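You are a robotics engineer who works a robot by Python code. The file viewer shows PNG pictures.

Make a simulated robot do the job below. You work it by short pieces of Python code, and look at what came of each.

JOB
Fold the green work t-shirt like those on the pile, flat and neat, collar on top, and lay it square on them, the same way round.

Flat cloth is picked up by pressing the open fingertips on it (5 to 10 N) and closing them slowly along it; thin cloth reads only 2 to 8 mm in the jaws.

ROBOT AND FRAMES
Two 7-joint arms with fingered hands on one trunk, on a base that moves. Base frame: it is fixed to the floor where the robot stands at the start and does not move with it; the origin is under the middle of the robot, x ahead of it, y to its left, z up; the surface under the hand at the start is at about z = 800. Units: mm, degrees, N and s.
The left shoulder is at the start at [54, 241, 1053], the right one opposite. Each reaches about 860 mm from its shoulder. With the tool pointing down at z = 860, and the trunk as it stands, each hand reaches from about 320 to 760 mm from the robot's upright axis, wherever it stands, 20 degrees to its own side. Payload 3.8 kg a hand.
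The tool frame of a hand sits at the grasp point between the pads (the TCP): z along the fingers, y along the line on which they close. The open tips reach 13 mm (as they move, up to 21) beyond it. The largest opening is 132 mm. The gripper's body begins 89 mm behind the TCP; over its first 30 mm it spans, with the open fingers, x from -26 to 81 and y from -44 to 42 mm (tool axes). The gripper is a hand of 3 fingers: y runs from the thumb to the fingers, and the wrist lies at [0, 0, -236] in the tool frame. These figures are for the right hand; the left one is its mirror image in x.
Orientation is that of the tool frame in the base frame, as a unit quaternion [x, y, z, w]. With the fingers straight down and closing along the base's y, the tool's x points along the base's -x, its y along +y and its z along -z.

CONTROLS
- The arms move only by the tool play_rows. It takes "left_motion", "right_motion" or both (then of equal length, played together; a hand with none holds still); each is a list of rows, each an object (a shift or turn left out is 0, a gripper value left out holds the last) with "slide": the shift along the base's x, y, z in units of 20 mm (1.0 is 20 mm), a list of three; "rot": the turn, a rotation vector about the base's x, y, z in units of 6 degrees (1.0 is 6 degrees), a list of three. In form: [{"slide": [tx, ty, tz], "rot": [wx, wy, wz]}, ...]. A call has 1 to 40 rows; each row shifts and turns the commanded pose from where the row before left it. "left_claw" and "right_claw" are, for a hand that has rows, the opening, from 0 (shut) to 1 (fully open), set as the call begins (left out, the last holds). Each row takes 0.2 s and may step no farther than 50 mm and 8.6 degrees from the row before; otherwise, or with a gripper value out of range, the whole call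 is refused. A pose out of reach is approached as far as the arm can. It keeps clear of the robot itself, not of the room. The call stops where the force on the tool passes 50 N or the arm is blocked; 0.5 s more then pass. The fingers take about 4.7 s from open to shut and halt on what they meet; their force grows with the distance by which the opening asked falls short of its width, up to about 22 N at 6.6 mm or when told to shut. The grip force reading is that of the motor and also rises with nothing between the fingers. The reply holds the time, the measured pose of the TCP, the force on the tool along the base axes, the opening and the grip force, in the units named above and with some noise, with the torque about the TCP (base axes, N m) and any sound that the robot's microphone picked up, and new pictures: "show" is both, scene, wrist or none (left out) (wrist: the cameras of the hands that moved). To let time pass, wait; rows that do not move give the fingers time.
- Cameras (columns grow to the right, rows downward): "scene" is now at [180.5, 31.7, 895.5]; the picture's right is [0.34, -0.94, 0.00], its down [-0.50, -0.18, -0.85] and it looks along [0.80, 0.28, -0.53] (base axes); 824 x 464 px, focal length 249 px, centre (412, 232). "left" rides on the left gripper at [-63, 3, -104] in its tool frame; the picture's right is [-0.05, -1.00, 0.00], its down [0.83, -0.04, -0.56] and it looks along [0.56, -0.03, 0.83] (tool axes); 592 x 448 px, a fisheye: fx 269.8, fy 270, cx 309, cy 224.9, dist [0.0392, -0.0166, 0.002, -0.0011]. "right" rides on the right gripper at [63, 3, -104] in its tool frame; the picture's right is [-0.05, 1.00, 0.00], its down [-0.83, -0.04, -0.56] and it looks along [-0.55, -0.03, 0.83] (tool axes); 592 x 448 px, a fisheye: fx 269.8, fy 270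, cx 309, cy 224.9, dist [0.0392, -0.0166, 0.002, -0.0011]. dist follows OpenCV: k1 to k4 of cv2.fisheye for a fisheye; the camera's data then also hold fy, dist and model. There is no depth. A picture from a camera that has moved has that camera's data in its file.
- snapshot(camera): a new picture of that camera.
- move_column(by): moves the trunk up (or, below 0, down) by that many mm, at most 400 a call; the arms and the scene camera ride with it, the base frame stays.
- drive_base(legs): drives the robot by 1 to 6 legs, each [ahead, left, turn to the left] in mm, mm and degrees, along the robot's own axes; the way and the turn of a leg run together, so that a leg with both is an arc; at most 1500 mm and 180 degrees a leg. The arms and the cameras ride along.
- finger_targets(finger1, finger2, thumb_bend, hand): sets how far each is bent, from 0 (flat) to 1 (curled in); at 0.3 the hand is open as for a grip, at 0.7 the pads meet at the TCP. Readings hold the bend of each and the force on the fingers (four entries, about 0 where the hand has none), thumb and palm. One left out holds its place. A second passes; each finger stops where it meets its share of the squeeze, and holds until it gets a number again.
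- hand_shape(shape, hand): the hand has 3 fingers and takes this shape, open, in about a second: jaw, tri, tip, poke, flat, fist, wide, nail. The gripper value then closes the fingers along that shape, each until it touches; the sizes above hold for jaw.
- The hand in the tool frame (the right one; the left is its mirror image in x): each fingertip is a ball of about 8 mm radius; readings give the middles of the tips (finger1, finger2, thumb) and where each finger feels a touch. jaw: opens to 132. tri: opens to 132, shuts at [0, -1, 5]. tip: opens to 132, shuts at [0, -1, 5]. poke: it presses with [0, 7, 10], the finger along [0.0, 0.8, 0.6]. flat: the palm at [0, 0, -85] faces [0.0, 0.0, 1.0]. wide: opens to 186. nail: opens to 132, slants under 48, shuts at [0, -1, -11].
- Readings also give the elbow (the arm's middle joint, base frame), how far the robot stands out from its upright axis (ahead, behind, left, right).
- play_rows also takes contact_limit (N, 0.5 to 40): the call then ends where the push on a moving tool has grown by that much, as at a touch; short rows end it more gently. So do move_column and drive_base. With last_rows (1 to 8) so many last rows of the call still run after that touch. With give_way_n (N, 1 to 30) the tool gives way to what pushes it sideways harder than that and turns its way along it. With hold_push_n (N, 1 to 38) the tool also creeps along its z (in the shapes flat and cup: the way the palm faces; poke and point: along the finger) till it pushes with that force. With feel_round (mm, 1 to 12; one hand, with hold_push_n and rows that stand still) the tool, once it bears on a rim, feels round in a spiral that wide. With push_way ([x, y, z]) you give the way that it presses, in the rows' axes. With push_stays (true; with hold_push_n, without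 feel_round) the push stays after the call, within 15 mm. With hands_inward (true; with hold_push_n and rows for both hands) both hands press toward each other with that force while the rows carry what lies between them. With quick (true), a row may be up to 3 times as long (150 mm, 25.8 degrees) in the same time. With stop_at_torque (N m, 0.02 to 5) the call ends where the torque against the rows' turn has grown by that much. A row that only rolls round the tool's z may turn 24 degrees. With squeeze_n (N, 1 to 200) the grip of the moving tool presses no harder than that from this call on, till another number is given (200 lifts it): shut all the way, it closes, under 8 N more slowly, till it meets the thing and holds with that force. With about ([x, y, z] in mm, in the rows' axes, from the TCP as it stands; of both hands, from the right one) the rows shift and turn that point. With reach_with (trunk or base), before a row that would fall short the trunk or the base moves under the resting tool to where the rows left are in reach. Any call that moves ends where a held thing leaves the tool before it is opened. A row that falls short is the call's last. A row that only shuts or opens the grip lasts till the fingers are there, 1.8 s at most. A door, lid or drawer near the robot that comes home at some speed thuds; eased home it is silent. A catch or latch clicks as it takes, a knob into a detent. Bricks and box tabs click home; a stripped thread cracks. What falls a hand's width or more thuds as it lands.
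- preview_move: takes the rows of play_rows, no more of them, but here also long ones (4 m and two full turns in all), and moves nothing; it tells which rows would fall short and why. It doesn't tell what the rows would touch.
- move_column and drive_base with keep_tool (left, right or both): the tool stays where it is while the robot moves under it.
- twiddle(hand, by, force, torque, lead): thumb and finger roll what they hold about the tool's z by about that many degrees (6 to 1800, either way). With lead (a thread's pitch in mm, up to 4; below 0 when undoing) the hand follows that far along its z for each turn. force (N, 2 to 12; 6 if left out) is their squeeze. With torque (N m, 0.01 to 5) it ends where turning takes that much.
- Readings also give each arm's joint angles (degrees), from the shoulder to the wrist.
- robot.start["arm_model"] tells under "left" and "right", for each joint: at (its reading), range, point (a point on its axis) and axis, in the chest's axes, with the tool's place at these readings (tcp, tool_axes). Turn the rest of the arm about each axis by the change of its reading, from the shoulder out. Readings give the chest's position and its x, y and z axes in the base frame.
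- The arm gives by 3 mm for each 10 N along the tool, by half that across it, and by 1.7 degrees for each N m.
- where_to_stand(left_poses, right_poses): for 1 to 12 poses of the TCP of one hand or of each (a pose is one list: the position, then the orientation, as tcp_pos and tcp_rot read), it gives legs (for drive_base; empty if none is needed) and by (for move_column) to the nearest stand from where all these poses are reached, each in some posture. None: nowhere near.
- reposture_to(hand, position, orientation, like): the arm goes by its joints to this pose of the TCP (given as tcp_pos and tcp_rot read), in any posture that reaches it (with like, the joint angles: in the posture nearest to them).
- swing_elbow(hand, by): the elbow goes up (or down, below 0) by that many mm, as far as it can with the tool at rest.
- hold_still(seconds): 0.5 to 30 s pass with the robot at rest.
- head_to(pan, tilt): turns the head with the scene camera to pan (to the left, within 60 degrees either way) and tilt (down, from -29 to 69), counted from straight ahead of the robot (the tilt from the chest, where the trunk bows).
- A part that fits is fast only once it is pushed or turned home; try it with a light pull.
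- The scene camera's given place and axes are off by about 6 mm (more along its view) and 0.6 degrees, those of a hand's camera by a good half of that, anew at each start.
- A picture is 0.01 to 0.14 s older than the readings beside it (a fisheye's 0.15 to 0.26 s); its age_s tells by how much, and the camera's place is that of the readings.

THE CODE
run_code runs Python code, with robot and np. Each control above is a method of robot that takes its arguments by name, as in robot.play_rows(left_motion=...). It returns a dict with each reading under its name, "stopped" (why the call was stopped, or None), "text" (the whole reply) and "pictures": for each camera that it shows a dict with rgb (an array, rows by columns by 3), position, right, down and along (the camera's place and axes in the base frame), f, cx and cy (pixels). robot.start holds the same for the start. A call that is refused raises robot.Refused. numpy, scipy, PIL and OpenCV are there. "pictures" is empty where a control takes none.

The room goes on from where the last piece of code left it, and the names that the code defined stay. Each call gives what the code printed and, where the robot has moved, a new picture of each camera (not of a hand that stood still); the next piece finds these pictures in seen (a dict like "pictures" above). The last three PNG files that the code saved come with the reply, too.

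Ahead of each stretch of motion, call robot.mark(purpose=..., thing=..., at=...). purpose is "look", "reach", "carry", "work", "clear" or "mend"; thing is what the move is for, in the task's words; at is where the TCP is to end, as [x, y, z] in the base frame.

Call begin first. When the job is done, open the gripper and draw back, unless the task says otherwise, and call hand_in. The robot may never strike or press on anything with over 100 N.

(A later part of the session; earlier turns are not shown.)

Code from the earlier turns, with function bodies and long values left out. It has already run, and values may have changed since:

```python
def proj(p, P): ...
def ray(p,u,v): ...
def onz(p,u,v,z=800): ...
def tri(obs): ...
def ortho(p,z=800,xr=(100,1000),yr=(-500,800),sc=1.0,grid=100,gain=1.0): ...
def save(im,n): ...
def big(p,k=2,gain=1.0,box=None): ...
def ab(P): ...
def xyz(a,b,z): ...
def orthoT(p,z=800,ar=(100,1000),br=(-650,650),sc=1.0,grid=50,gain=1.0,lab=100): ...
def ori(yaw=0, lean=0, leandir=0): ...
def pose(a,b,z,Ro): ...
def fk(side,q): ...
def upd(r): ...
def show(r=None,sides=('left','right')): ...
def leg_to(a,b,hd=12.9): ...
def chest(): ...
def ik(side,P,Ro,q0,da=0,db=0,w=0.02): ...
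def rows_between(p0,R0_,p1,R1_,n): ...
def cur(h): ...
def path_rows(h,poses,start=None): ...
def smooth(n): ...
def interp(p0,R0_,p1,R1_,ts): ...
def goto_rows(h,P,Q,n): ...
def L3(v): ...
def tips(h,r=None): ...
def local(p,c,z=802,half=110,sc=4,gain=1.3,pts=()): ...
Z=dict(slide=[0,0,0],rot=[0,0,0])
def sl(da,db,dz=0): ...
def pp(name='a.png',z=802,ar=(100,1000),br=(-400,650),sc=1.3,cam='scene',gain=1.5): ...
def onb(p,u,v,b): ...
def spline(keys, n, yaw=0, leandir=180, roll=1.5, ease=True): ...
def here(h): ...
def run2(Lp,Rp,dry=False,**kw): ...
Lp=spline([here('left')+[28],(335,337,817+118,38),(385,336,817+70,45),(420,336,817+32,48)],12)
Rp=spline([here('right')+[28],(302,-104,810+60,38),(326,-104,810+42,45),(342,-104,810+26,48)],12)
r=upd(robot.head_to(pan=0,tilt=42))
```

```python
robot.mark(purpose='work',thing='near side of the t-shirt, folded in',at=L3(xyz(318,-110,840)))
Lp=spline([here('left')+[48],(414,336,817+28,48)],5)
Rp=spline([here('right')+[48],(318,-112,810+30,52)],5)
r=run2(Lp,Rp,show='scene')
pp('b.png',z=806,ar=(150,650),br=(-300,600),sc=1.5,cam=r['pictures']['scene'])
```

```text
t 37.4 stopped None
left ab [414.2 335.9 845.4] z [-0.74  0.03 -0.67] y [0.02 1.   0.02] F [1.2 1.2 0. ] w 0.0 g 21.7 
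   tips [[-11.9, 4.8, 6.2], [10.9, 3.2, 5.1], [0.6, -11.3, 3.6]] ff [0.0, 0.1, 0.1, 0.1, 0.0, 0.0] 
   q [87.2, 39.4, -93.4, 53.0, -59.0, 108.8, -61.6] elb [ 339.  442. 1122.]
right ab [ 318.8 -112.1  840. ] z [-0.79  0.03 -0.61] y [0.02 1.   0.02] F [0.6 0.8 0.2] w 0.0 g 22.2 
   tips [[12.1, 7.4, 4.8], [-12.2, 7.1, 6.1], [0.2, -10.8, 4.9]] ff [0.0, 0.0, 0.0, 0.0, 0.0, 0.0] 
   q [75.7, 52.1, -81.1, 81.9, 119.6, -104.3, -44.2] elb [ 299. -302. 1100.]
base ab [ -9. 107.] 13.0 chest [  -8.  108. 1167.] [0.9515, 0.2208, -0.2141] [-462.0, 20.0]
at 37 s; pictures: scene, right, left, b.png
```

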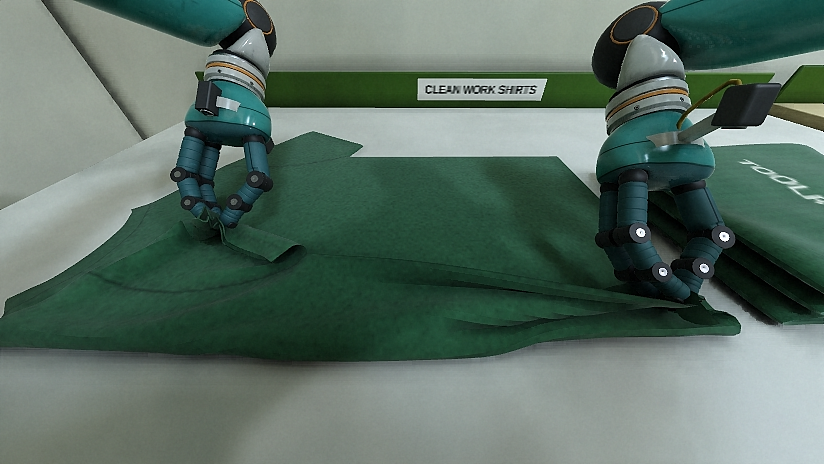

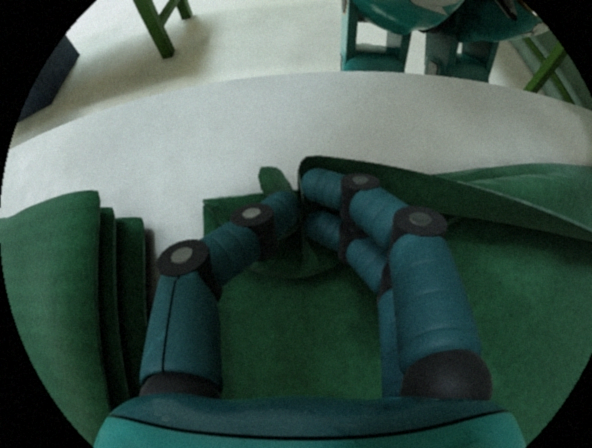

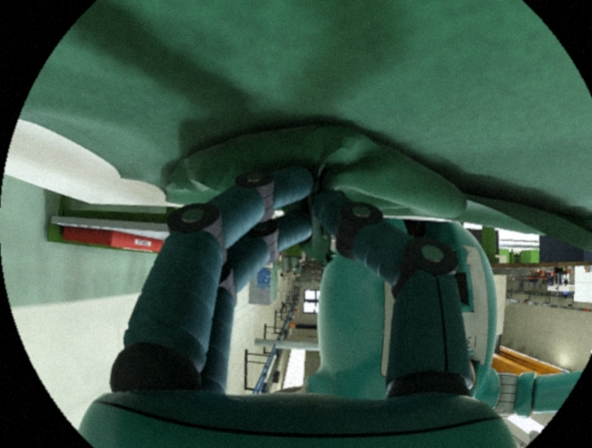

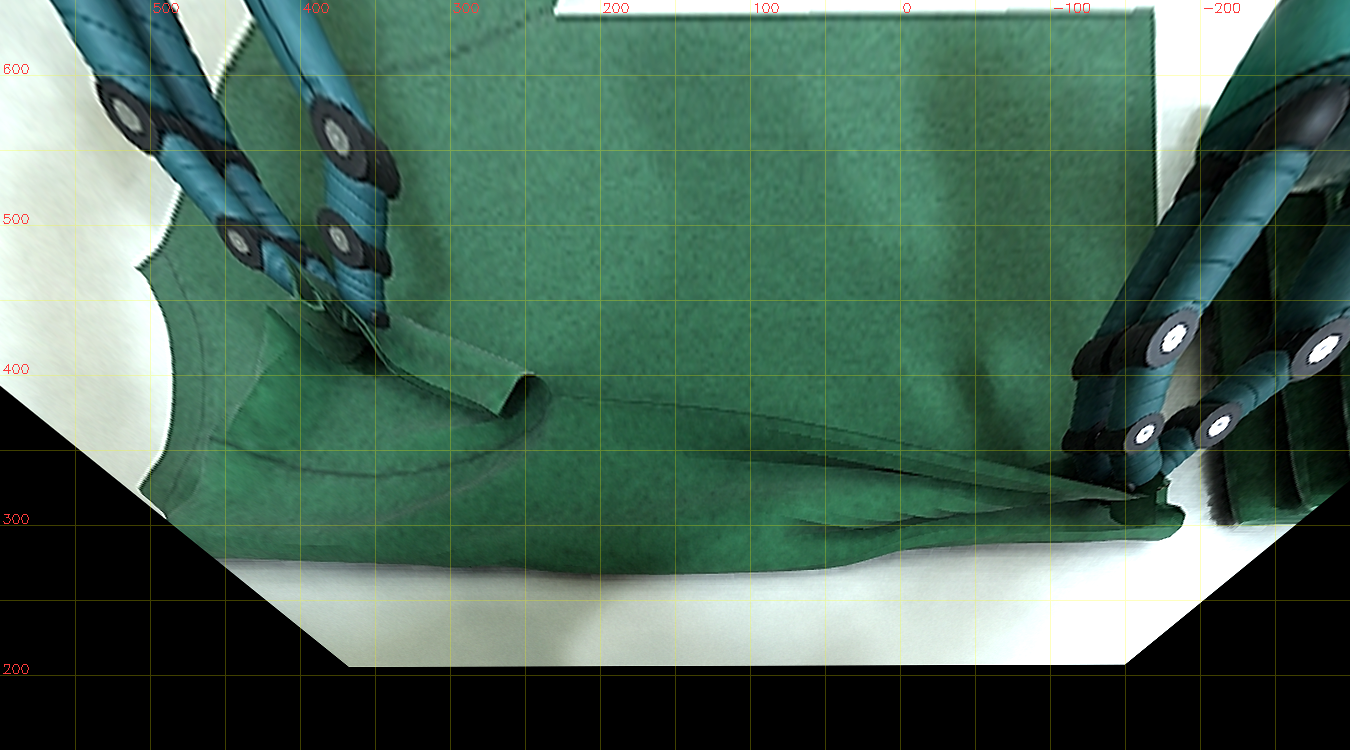

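```python
robot.mark(purpose='clear',thing='near side of the t-shirt',at=L3(xyz(470,336,900)))
r=upd(robot.play_rows(left_motion=[Z]*9,right_motion=[Z]*9,left_claw=0.42,right_claw=0.42,show='both'));show()
save(big(r['pictures']['scene'],2,2.0,(0,100,824,400)),'a.png')
```

```text
t 40.0 stopped None
left ab [414.4 335.9 845.5] z [-0.74  0.03 -0.67] y [0.02 1.   0.02] F [1.2 1.4 0.2] w 55.5 g 0.0 
   tips [[-12.4, 35.3, 6.6], [11.7, 36.0, 6.0], [-0.1, -37.1, 3.8]] ff [0.0, 0.0, 0.0, 0.0, 0.1, 0.0] 
   q [87.2, 39.4, -93.4, 52.9, -59.0, 108.7, -61.6] elb [ 339.  442. 1122.]
right ab [ 318.8 -112.1  839.8] z [-0.79  0.03 -0.61] y [0.02 1.   0.02] F [0.4 0.  0.5] w 55.1 g 0.0 
   tips [[11.8, 36.2, 4.3], [-11.5, 34.4, 5.0], [-0.4, -36.6, 4.4]] ff [0.0, 0.0, 0.0, 0.1, 0.0, 0.0] 
   q [75.7, 52.0, -81.0, 81.9, 119.5, -104.3, -44.2] elb [ 299. -302. 1099.]
base ab [ -9. 107.] 13.0 chest [  -8.  108. 1167.] [0.9516, 0.2208, -0.2139] [-462.0, 20.0]
at 40 s; pictures: scene, right, left, a.png
```

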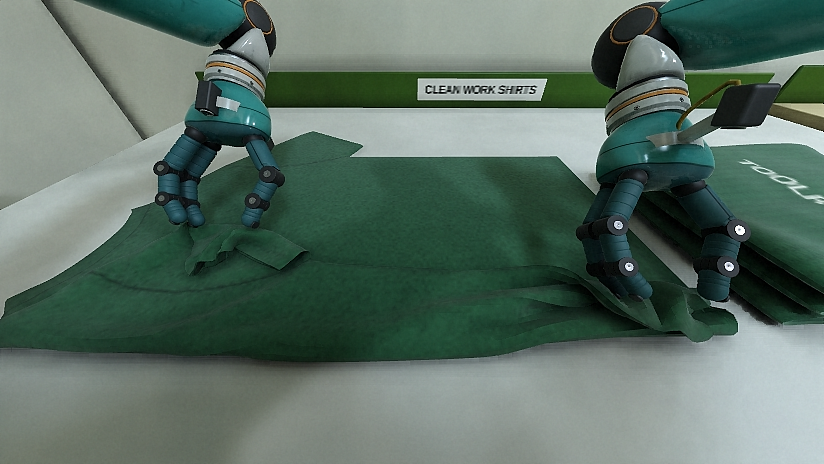

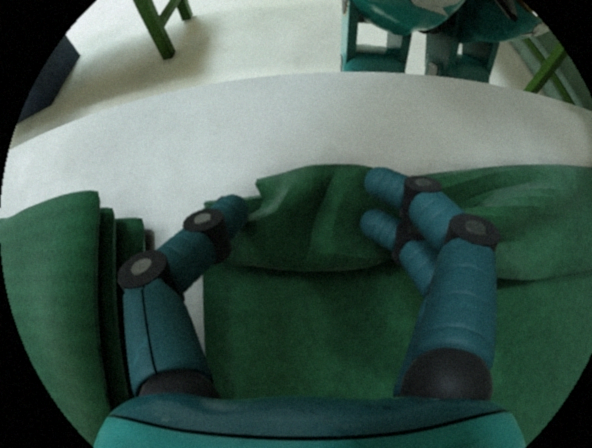

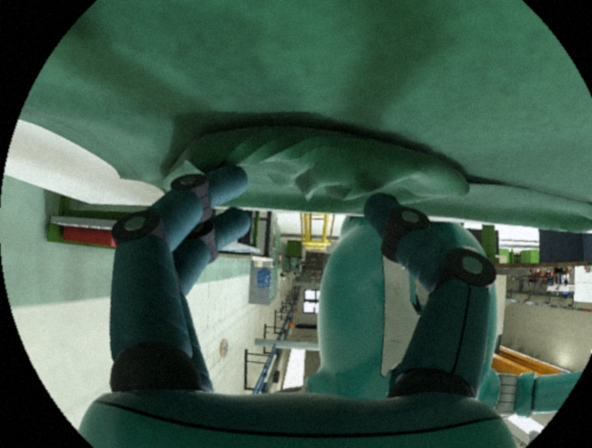

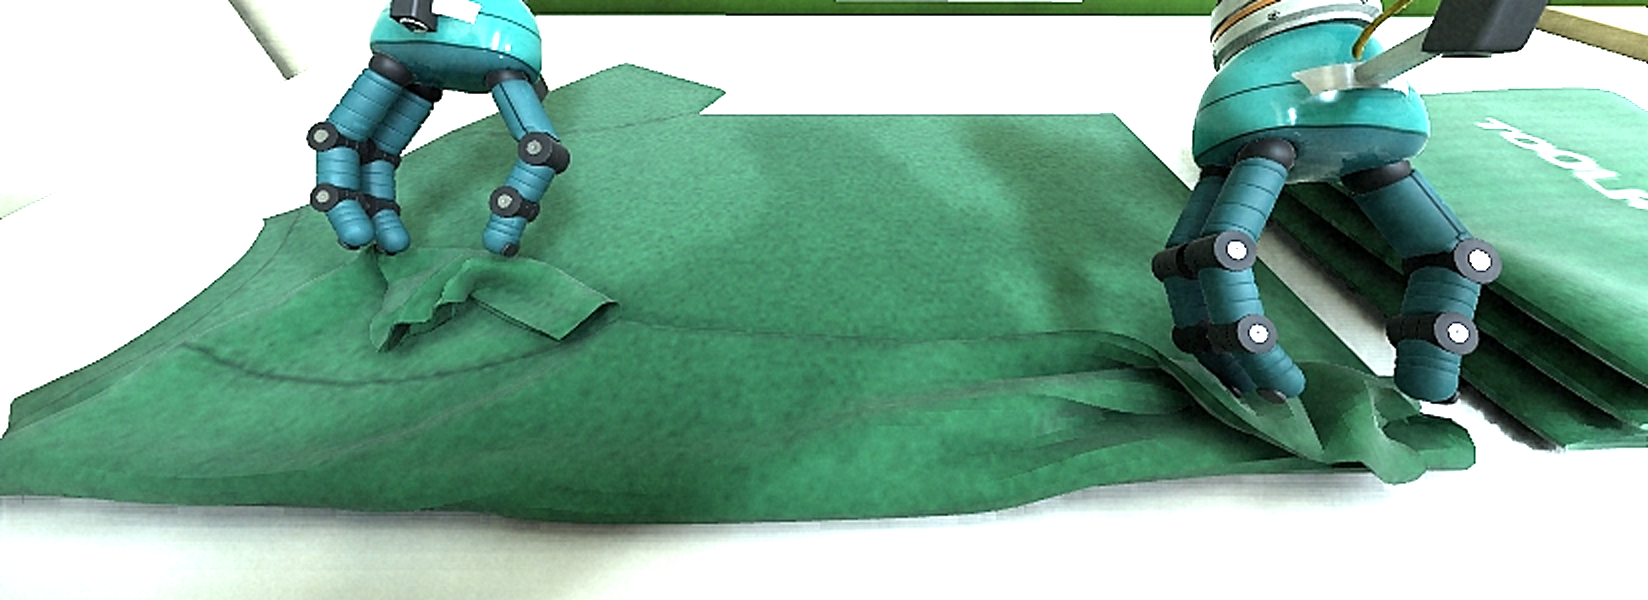

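```python
P5=dict(seen)
save(big(P5['scene'],5,2.2,(480,210,780,370)),'a.png')
save(big(P5['right'],5,2.2,(190,130,490,300)),'b.png')
save(np.vstack([big(P5['scene'],5,2.2,(110,200,410,300)),big(P5['left'],4,1.6,(130,100,505,240))]),'c.png')
```

```text
at 40 s; pictures: a.png, b.png, c.png
```

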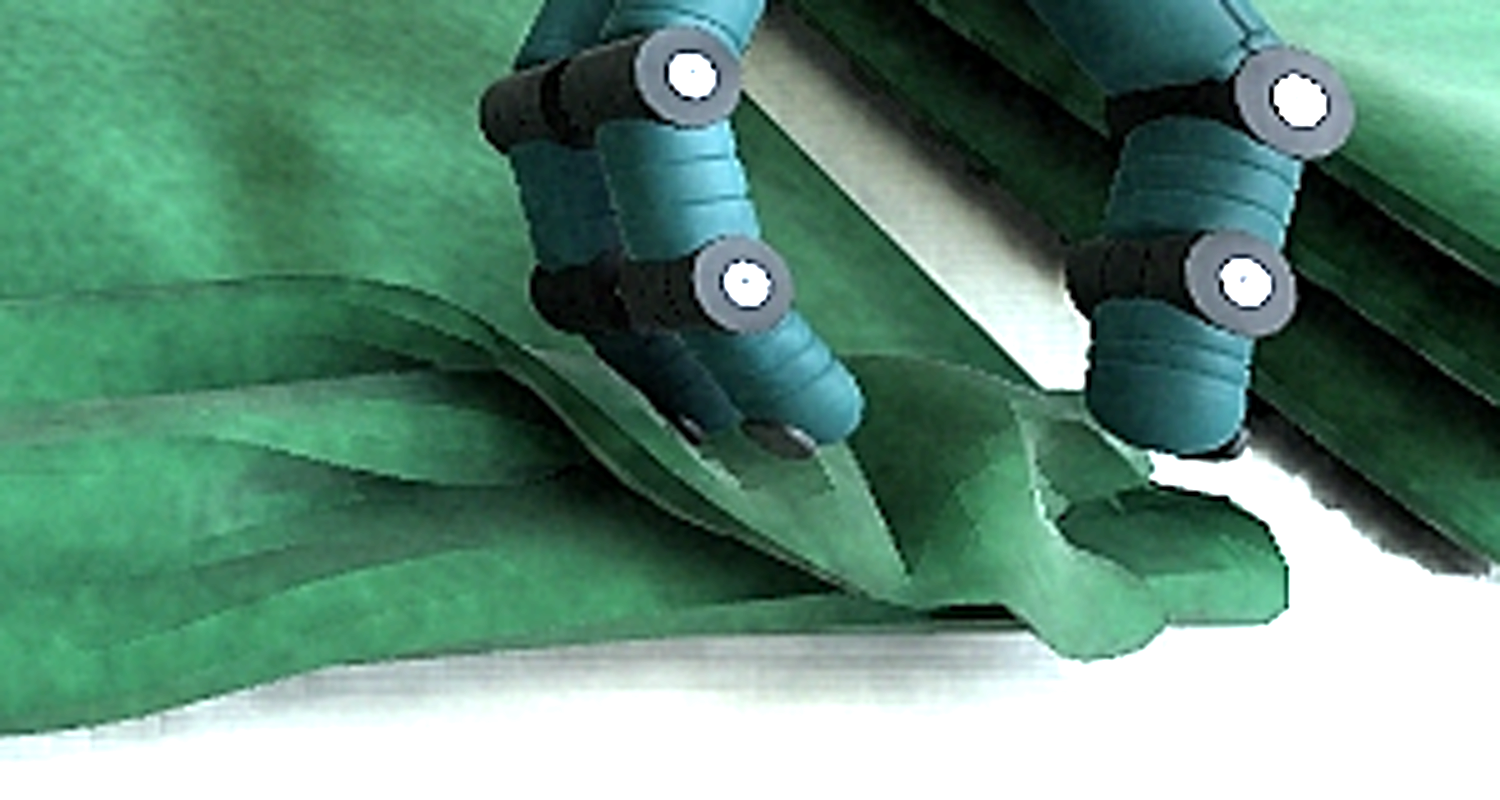

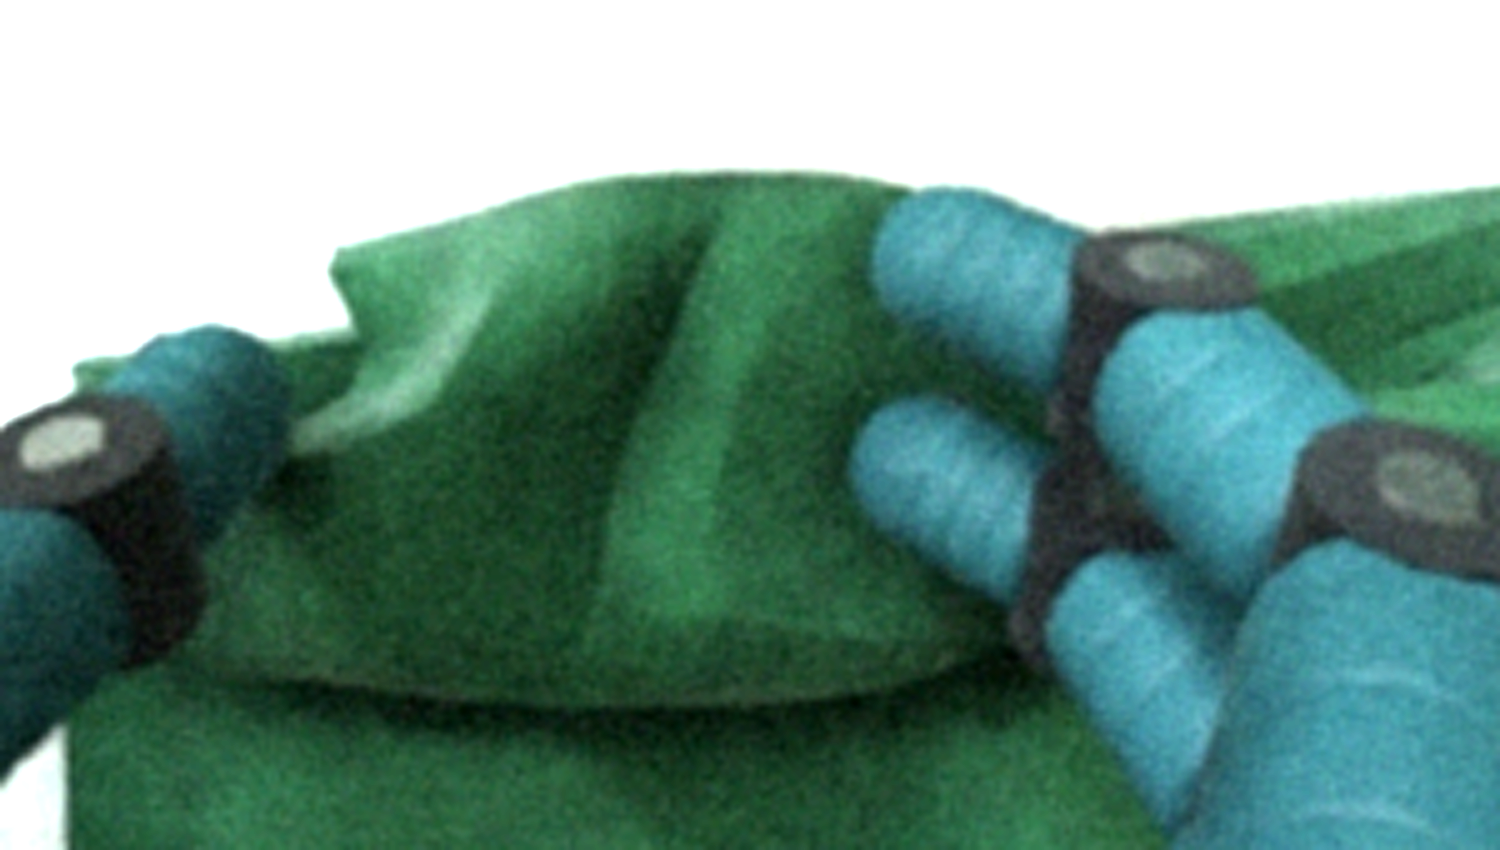

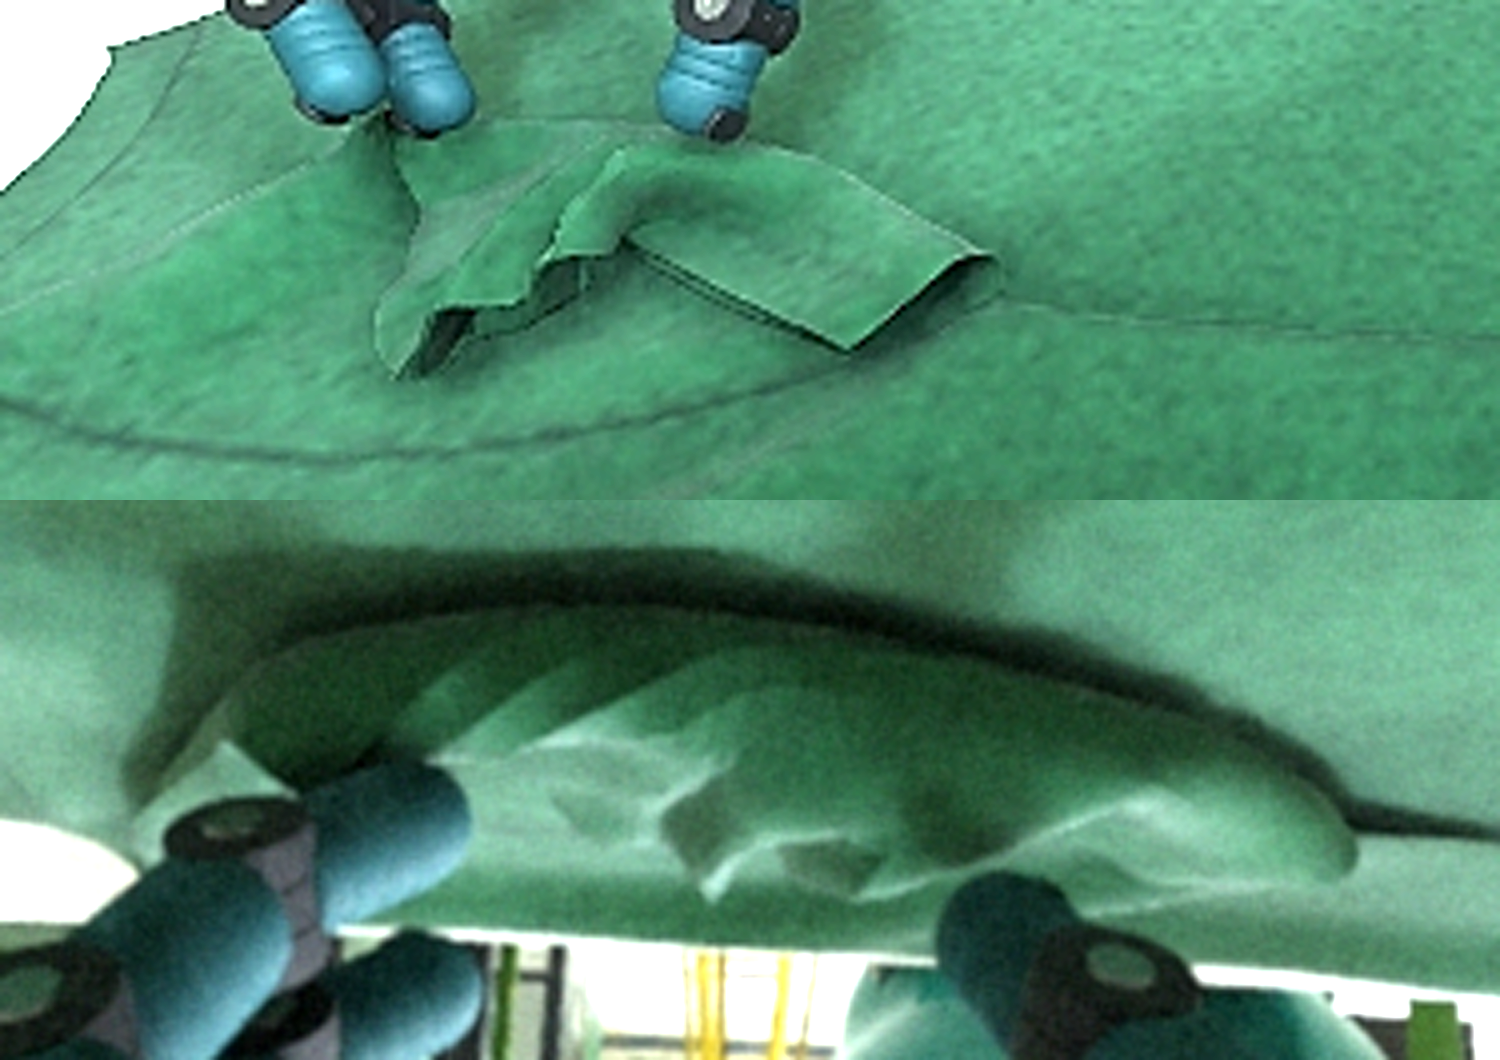

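```python
robot.mark(purpose='mend',thing='folded-back sleeve tip and hem corner',at=L3(xyz(325,322,850)))
Lp=spline([here('left')+[48],(400,332,875,32),(355,326,880,12),(325,322,858,0)],12)
Rp=spline([here('right')+[52],(318,-114,866,34),(305,-117,870,14),(298,-118,856,0)],12)
r=run2(Lp,Rp,right_claw=0.35)
```

```text
t 41.0 stopped stopped in row 3 (right hand): the held thing left the tool; the commanded pose is now the measured one
left ab [410.1 334.3 863.1] z [-0.65  0.03 -0.76] y [0.02 1.   0.02] F [ 1.2  1.4 -0.1] w 55.5 g 0.1 
   tips [[-12.4, 35.3, 6.6], [11.7, 36.0, 6.0], [-0.1, -37.1, 3.8]] ff [0.0, 0.0, 0.0, 0.0, 0.0, 0.1] 
   q [89.8, 47.6, -91.9, 68.5, -60.4, 101.5, -54.3] elb [ 329.  478. 1152.]
right ab [ 317.8 -112.2  856.3] z [-0.69  0.03 -0.73] y [0.02 1.   0.02] F [ 0.1 -0.   0.5] w 44.8 g 0.2 
   tips [[12.3, 30.7, 5.3], [-12.0, 31.5, 5.6], [-0.6, -32.3, 3.9]] ff [0.1, 0.0, 0.1, 0.0, 0.0, 0.0] 
   q [77.1, 58.3, -78.8, 93.7, 116.1, -98.5, -39.1] elb [ 288. -326. 1124.]
base ab [ -9. 107.] 13.0 chest [  -8.  108. 1167.] [0.9514, 0.2208, -0.2145] [-462.0, 20.0]
at 41 s; pictures: scene, right, left
```

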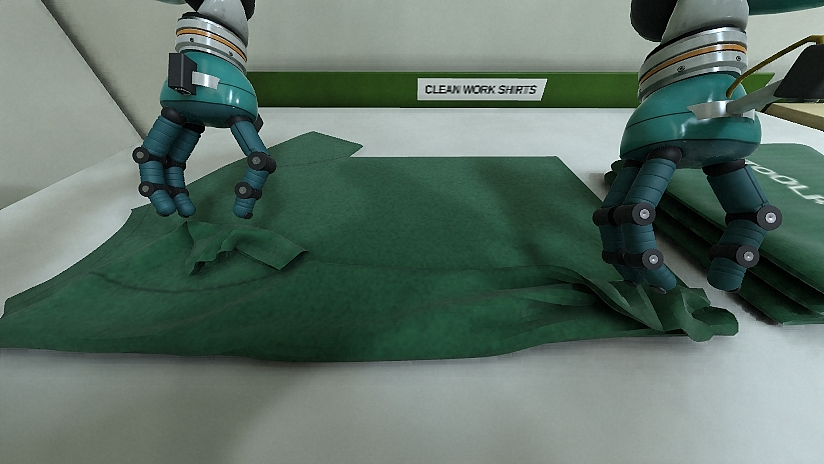

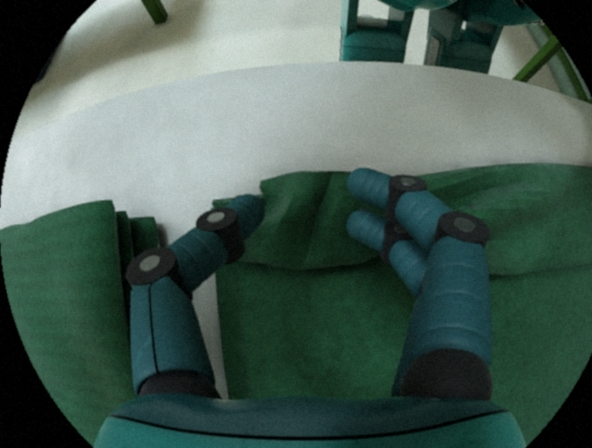

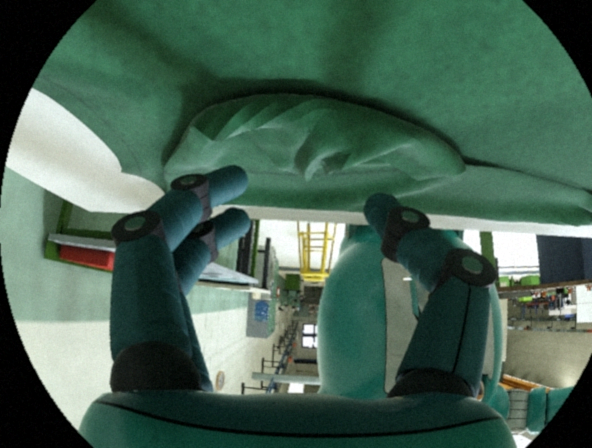

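```python
Lp=spline([here('left')+[40],(385,330,878,24),(350,325,876,10),(325,322,858,0)],10)
Rp=spline([here('right')+[43],(312,-115,868,28),(303,-117,868,12),(298,-118,856,0)],10)
r=run2(Lp,Rp,show='both')
P6=r['pictures']
save(np.hstack([local(P6['left'],(350,322),z=812,pts=[ab(t) for t in tips('left')]),local(P6['right'],(330,-100),z=816,gain=1.8,pts=[ab(t) for t in tips('right')])]),'a.png')
```

```text
t 43.4 stopped None
left ab [324.3 322.7 858. ] z [ 0.    0.03 -1.  ] y [-0.    1.    0.03] F [0.1 0.1 0.1] w 55.5 g 0.2 
   tips [[-12.4, 35.3, 6.6], [11.7, 36.0, 6.0], [-0.1, -37.1, 3.8]] ff [0.0, 0.0, 0.0, 0.1, 0.1, 0.0] 
   q [91.8, 72.8, -94.1, 133.0, -100.5, 69.8, -8.6] elb [ 252.  582. 1209.]
right ab [ 297.4 -118.3  856.8] z [ 0.    0.02 -1.  ] y [0.   1.   0.02] F [ 0.3 -0.3  0.2] w 46.0 g 0.1 
   tips [[12.1, 30.8, 4.3], [-12.0, 31.5, 5.6], [-0.6, -32.3, 3.9]] ff [0.0, 0.0, 0.1, 0.0, 0.1, 0.0] 
   q [74.2, 78.7, -76.6, 138.8, 76.5, -74.4, -11.0] elb [ 214. -400. 1173.]
base ab [ -9. 107.] 13.0 chest [  -8.  108. 1167.] [0.9515, 0.2208, -0.2143] [-462.0, 20.0]
at 43 s; pictures: scene, right, left, a.png
```

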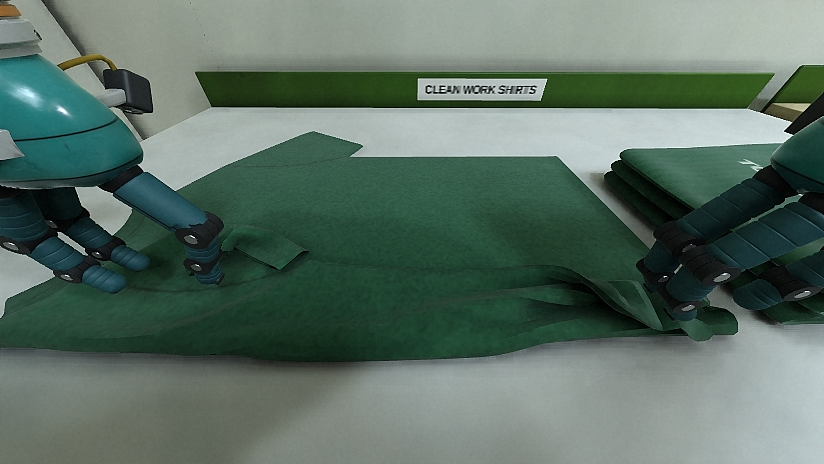

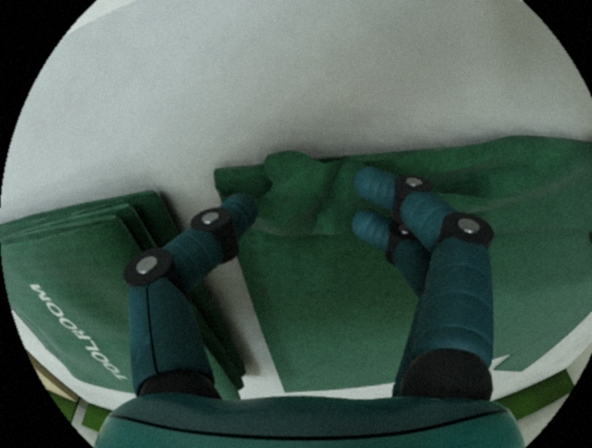

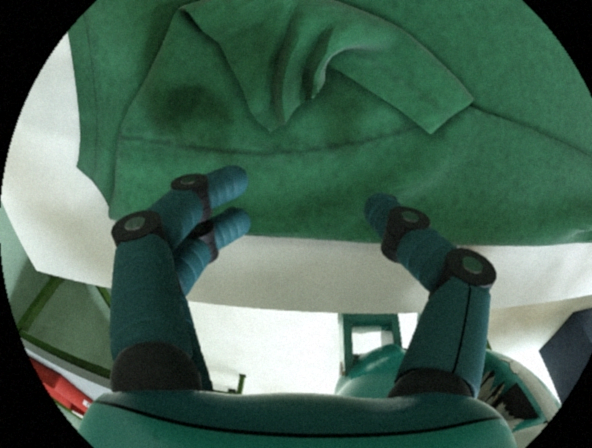

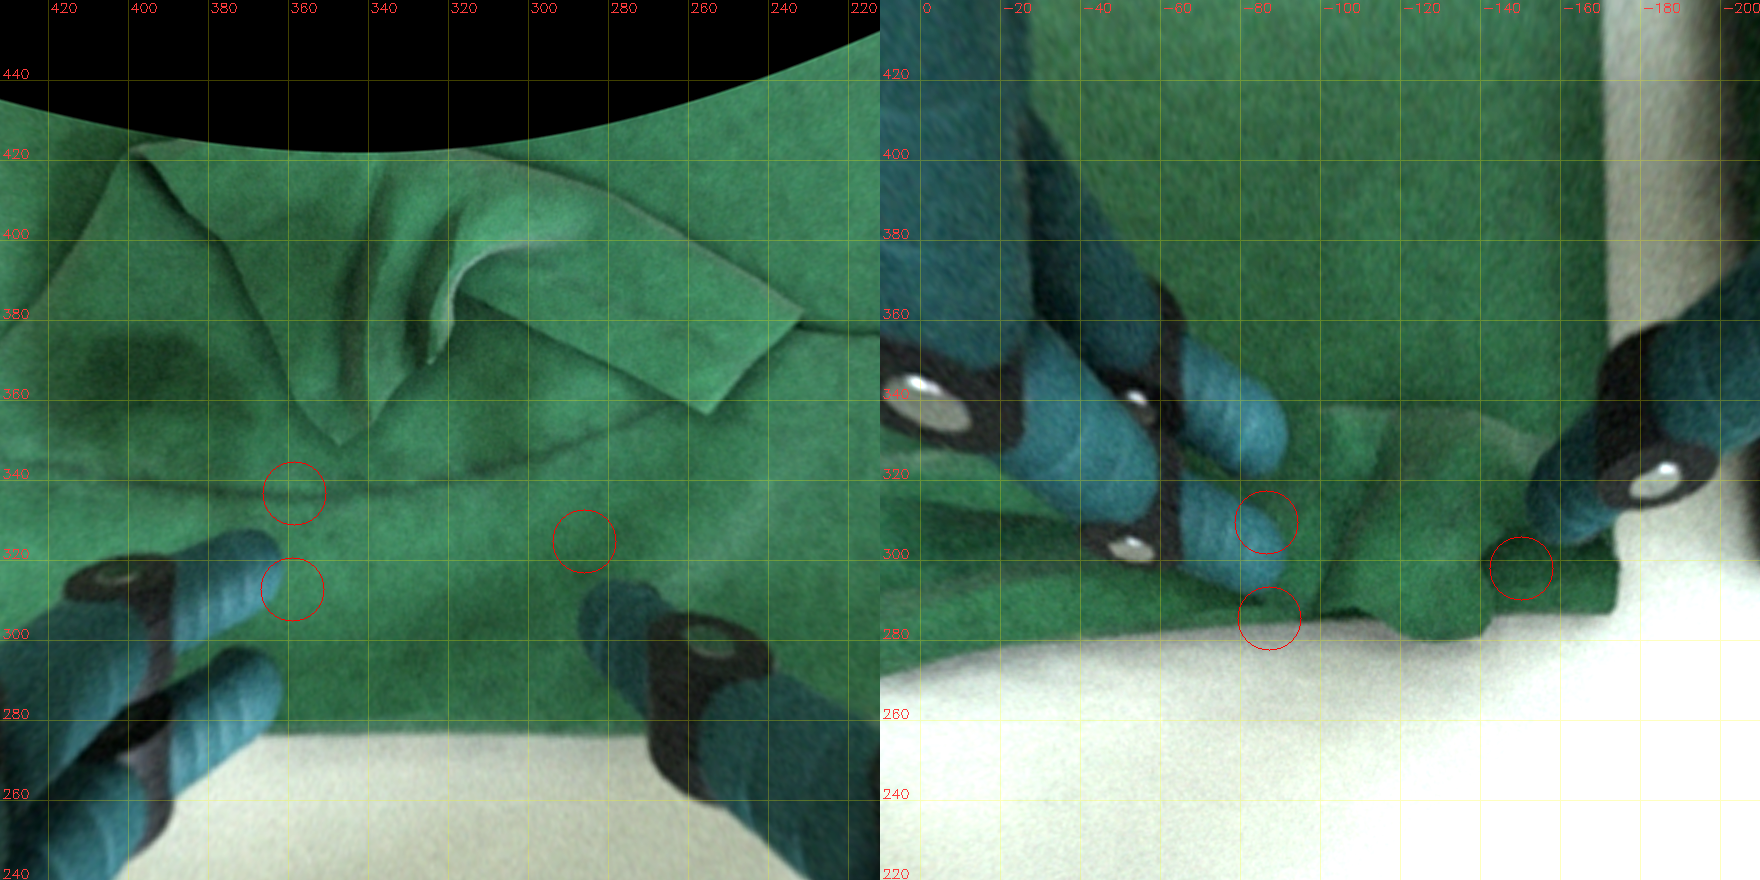

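```python
robot.mark(purpose='mend',thing='folded-back sleeve tip and hem corner',at=L3(xyz(500,305,825)))
Lp=spline([here('left')+[0],(322,312,838,0),(324,309,825,0)],6)
Rp=spline([here('right')+[0],(300,-109,838,0),(301,-107,820,0)],6)
r=run2(Lp,Rp,right_claw=0.23,contact_limit=2)
if not r['stopped']:
    r=upd(robot.play_rows(left_motion=[sl(10,0)]*6,right_motion=[sl(7,0)]*6,show='both'));show()
    save(big(r['pictures']['scene'],2,2.0,(0,100,824,400)),'a.png')
```

```text
t 45.6 stopped None
left ab [324.5 308.6 825.6] z [-0.    0.03 -1.  ] y [-0.    1.    0.03] F [-0.4  0.1  0.3] w 55.5 g 0.0 
   tips [[-12.4, 35.3, 6.6], [11.7, 36.0, 6.0], [-0.1, -37.1, 3.8]] ff [0.0, 0.0, 0.0, 0.1, 0.0, 0.0] 
   q [88.2, 67.7, -95.2, 130.4, -105.4, 68.7, -5.6] elb [ 269.  568. 1185.]
right ab [ 301.2 -106.9  819.6] z [ 0.    0.02 -1.  ] y [0.   1.   0.02] F [ 0.3 -0.3  1.1] w 29.6 g 0.0 
   tips [[12.6, 23.1, 6.0], [-11.8, 24.8, 5.6], [-0.2, -24.3, 3.3]] ff [0.0, 0.0, 0.0, 0.1, 0.1, 0.0] 
   q [70.7, 73.2, -79.0, 135.3, 70.2, -73.5, -9.3] elb [ 228. -389. 1144.]
base ab [ -9. 107.] 13.0 chest [  -8.  108. 1167.] [0.9515, 0.2208, -0.2143] [-462.0, 20.0]
t 47.3 stopped None
left ab [383.8 308.5 825.5] z [-0.    0.02 -1.  ] y [0.   1.   0.02] F [-0.4  0.1  0. ] w 55.5 g 0.0 
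   tips [[-12.4, 35.3, 6.6], [11.7, 36.0, 6.0], [-0.1, -37.1, 3.8]] ff [0.0, 0.0, 0.1, 0.0, 0.1, 0.0] 
   q [90.2, 64.8, -94.3, 118.2, -99.1, 67.6, -16.0] elb [ 282.  555. 1186.]
right ab [ 342.4 -106.6  819.6] z [-0.    0.02 -1.  ] y [0.   1.   0.02] F [-0.6 -0.2  0.9] w 29.6 g 0.1 
   tips [[12.6, 23.1, 6.0], [-11.8, 24.8, 5.6], [-0.2, -24.3, 3.3]] ff [0.0, 0.0, 0.0, 0.0, 0.0, 0.0] 
   q [72.7, 71.0, -77.7, 127.2, 74.3, -73.4, -15.4] elb [ 240. -379. 1142.]
base ab [ -9. 107.] 13.0 chest [  -7.  108. 1166.] [0.9509, 0.2206, -0.2171] [-462.0, 20.0]
at 47 s; pictures: scene, right, left, a.png
```

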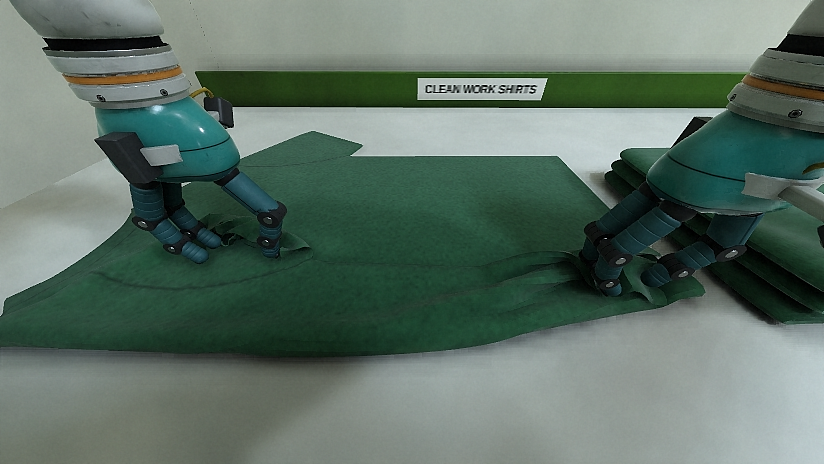

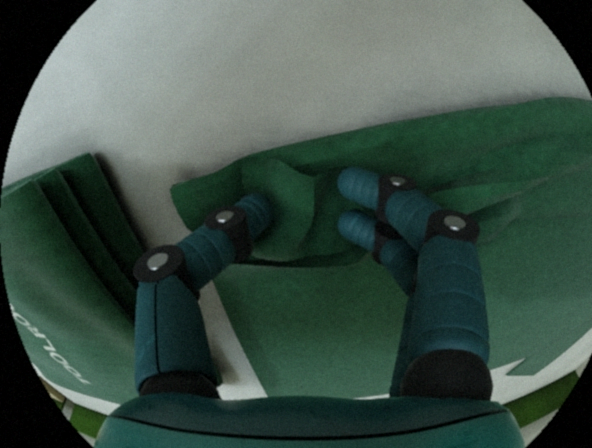

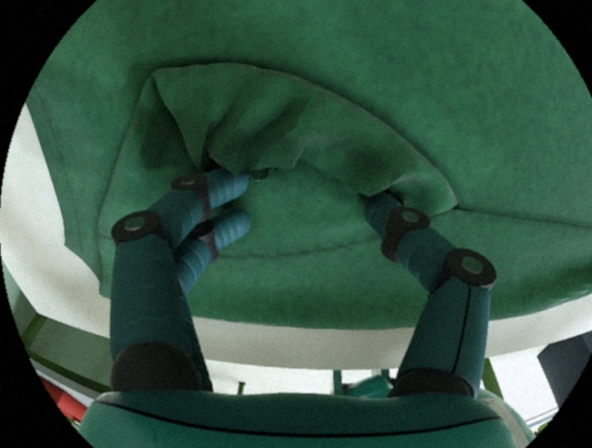

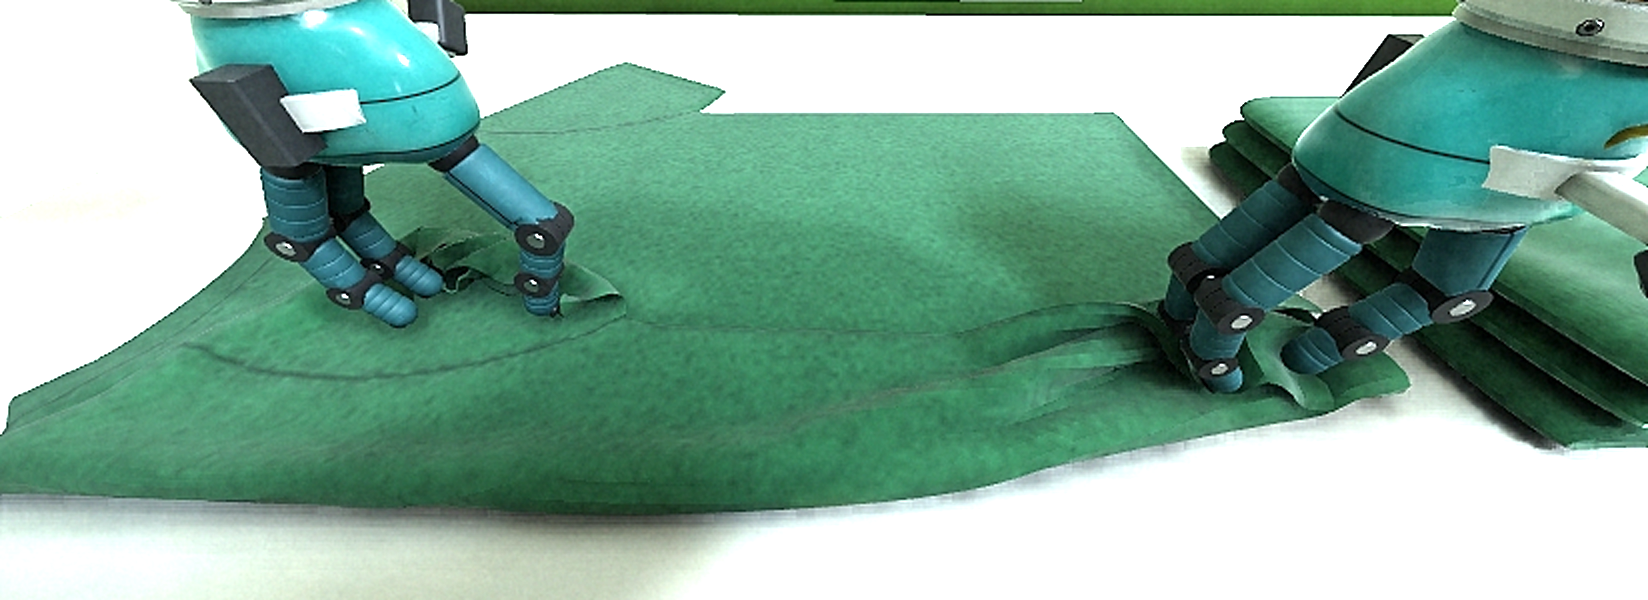

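```python
r=upd(robot.play_rows(left_motion=[sl(11,-0.5)]*10,right_motion=[sl(-5,0)]*10,show='both'));show()
save(big(r['pictures']['scene'],2,2.0,(0,100,824,400)),'a.png')
pp('b.png',z=806,ar=(200,700),br=(-300,600),sc=1.5,cam=r['pictures']['scene'])
```

```text
t 50.4 stopped None
left ab [493.7 304.2 825.7] z [-0.    0.02 -1.  ] y [0.   1.   0.02] F [-0.2 -0.1 -0.2] w 55.5 g 0.1 
   tips [[-12.4, 35.3, 6.6], [11.7, 36.0, 6.0], [-0.1, -37.1, 3.8]] ff [0.0, 0.0, 0.1, 0.0, 0.0, 0.1] 
   q [90.7, 55.0, -90.6, 91.7, -90.5, 69.8, -34.1] elb [ 313.  511. 1170.]
right ab [ 292.7 -106.3  819.1] z [ 0.    0.02 -1.  ] y [0.   1.   0.02] F [ 0.5 -0.2  0.5] w 29.6 g 0.1 
   tips [[12.6, 23.1, 6.0], [-11.8, 24.8, 5.6], [-0.2, -24.3, 3.3]] ff [0.0, 0.0, 0.0, 0.1, 0.0, 0.1] 
   q [69.8, 73.5, -78.4, 137.0, 69.3, -74.2, -8.0] elb [ 226. -390. 1141.]
base ab [ -9. 107.] 13.0 chest [  -7.  108. 1166.] [0.9508, 0.2206, -0.2173] [-462.0, 20.0]
at 50 s; pictures: scene, right, left, a.png, b.png
```

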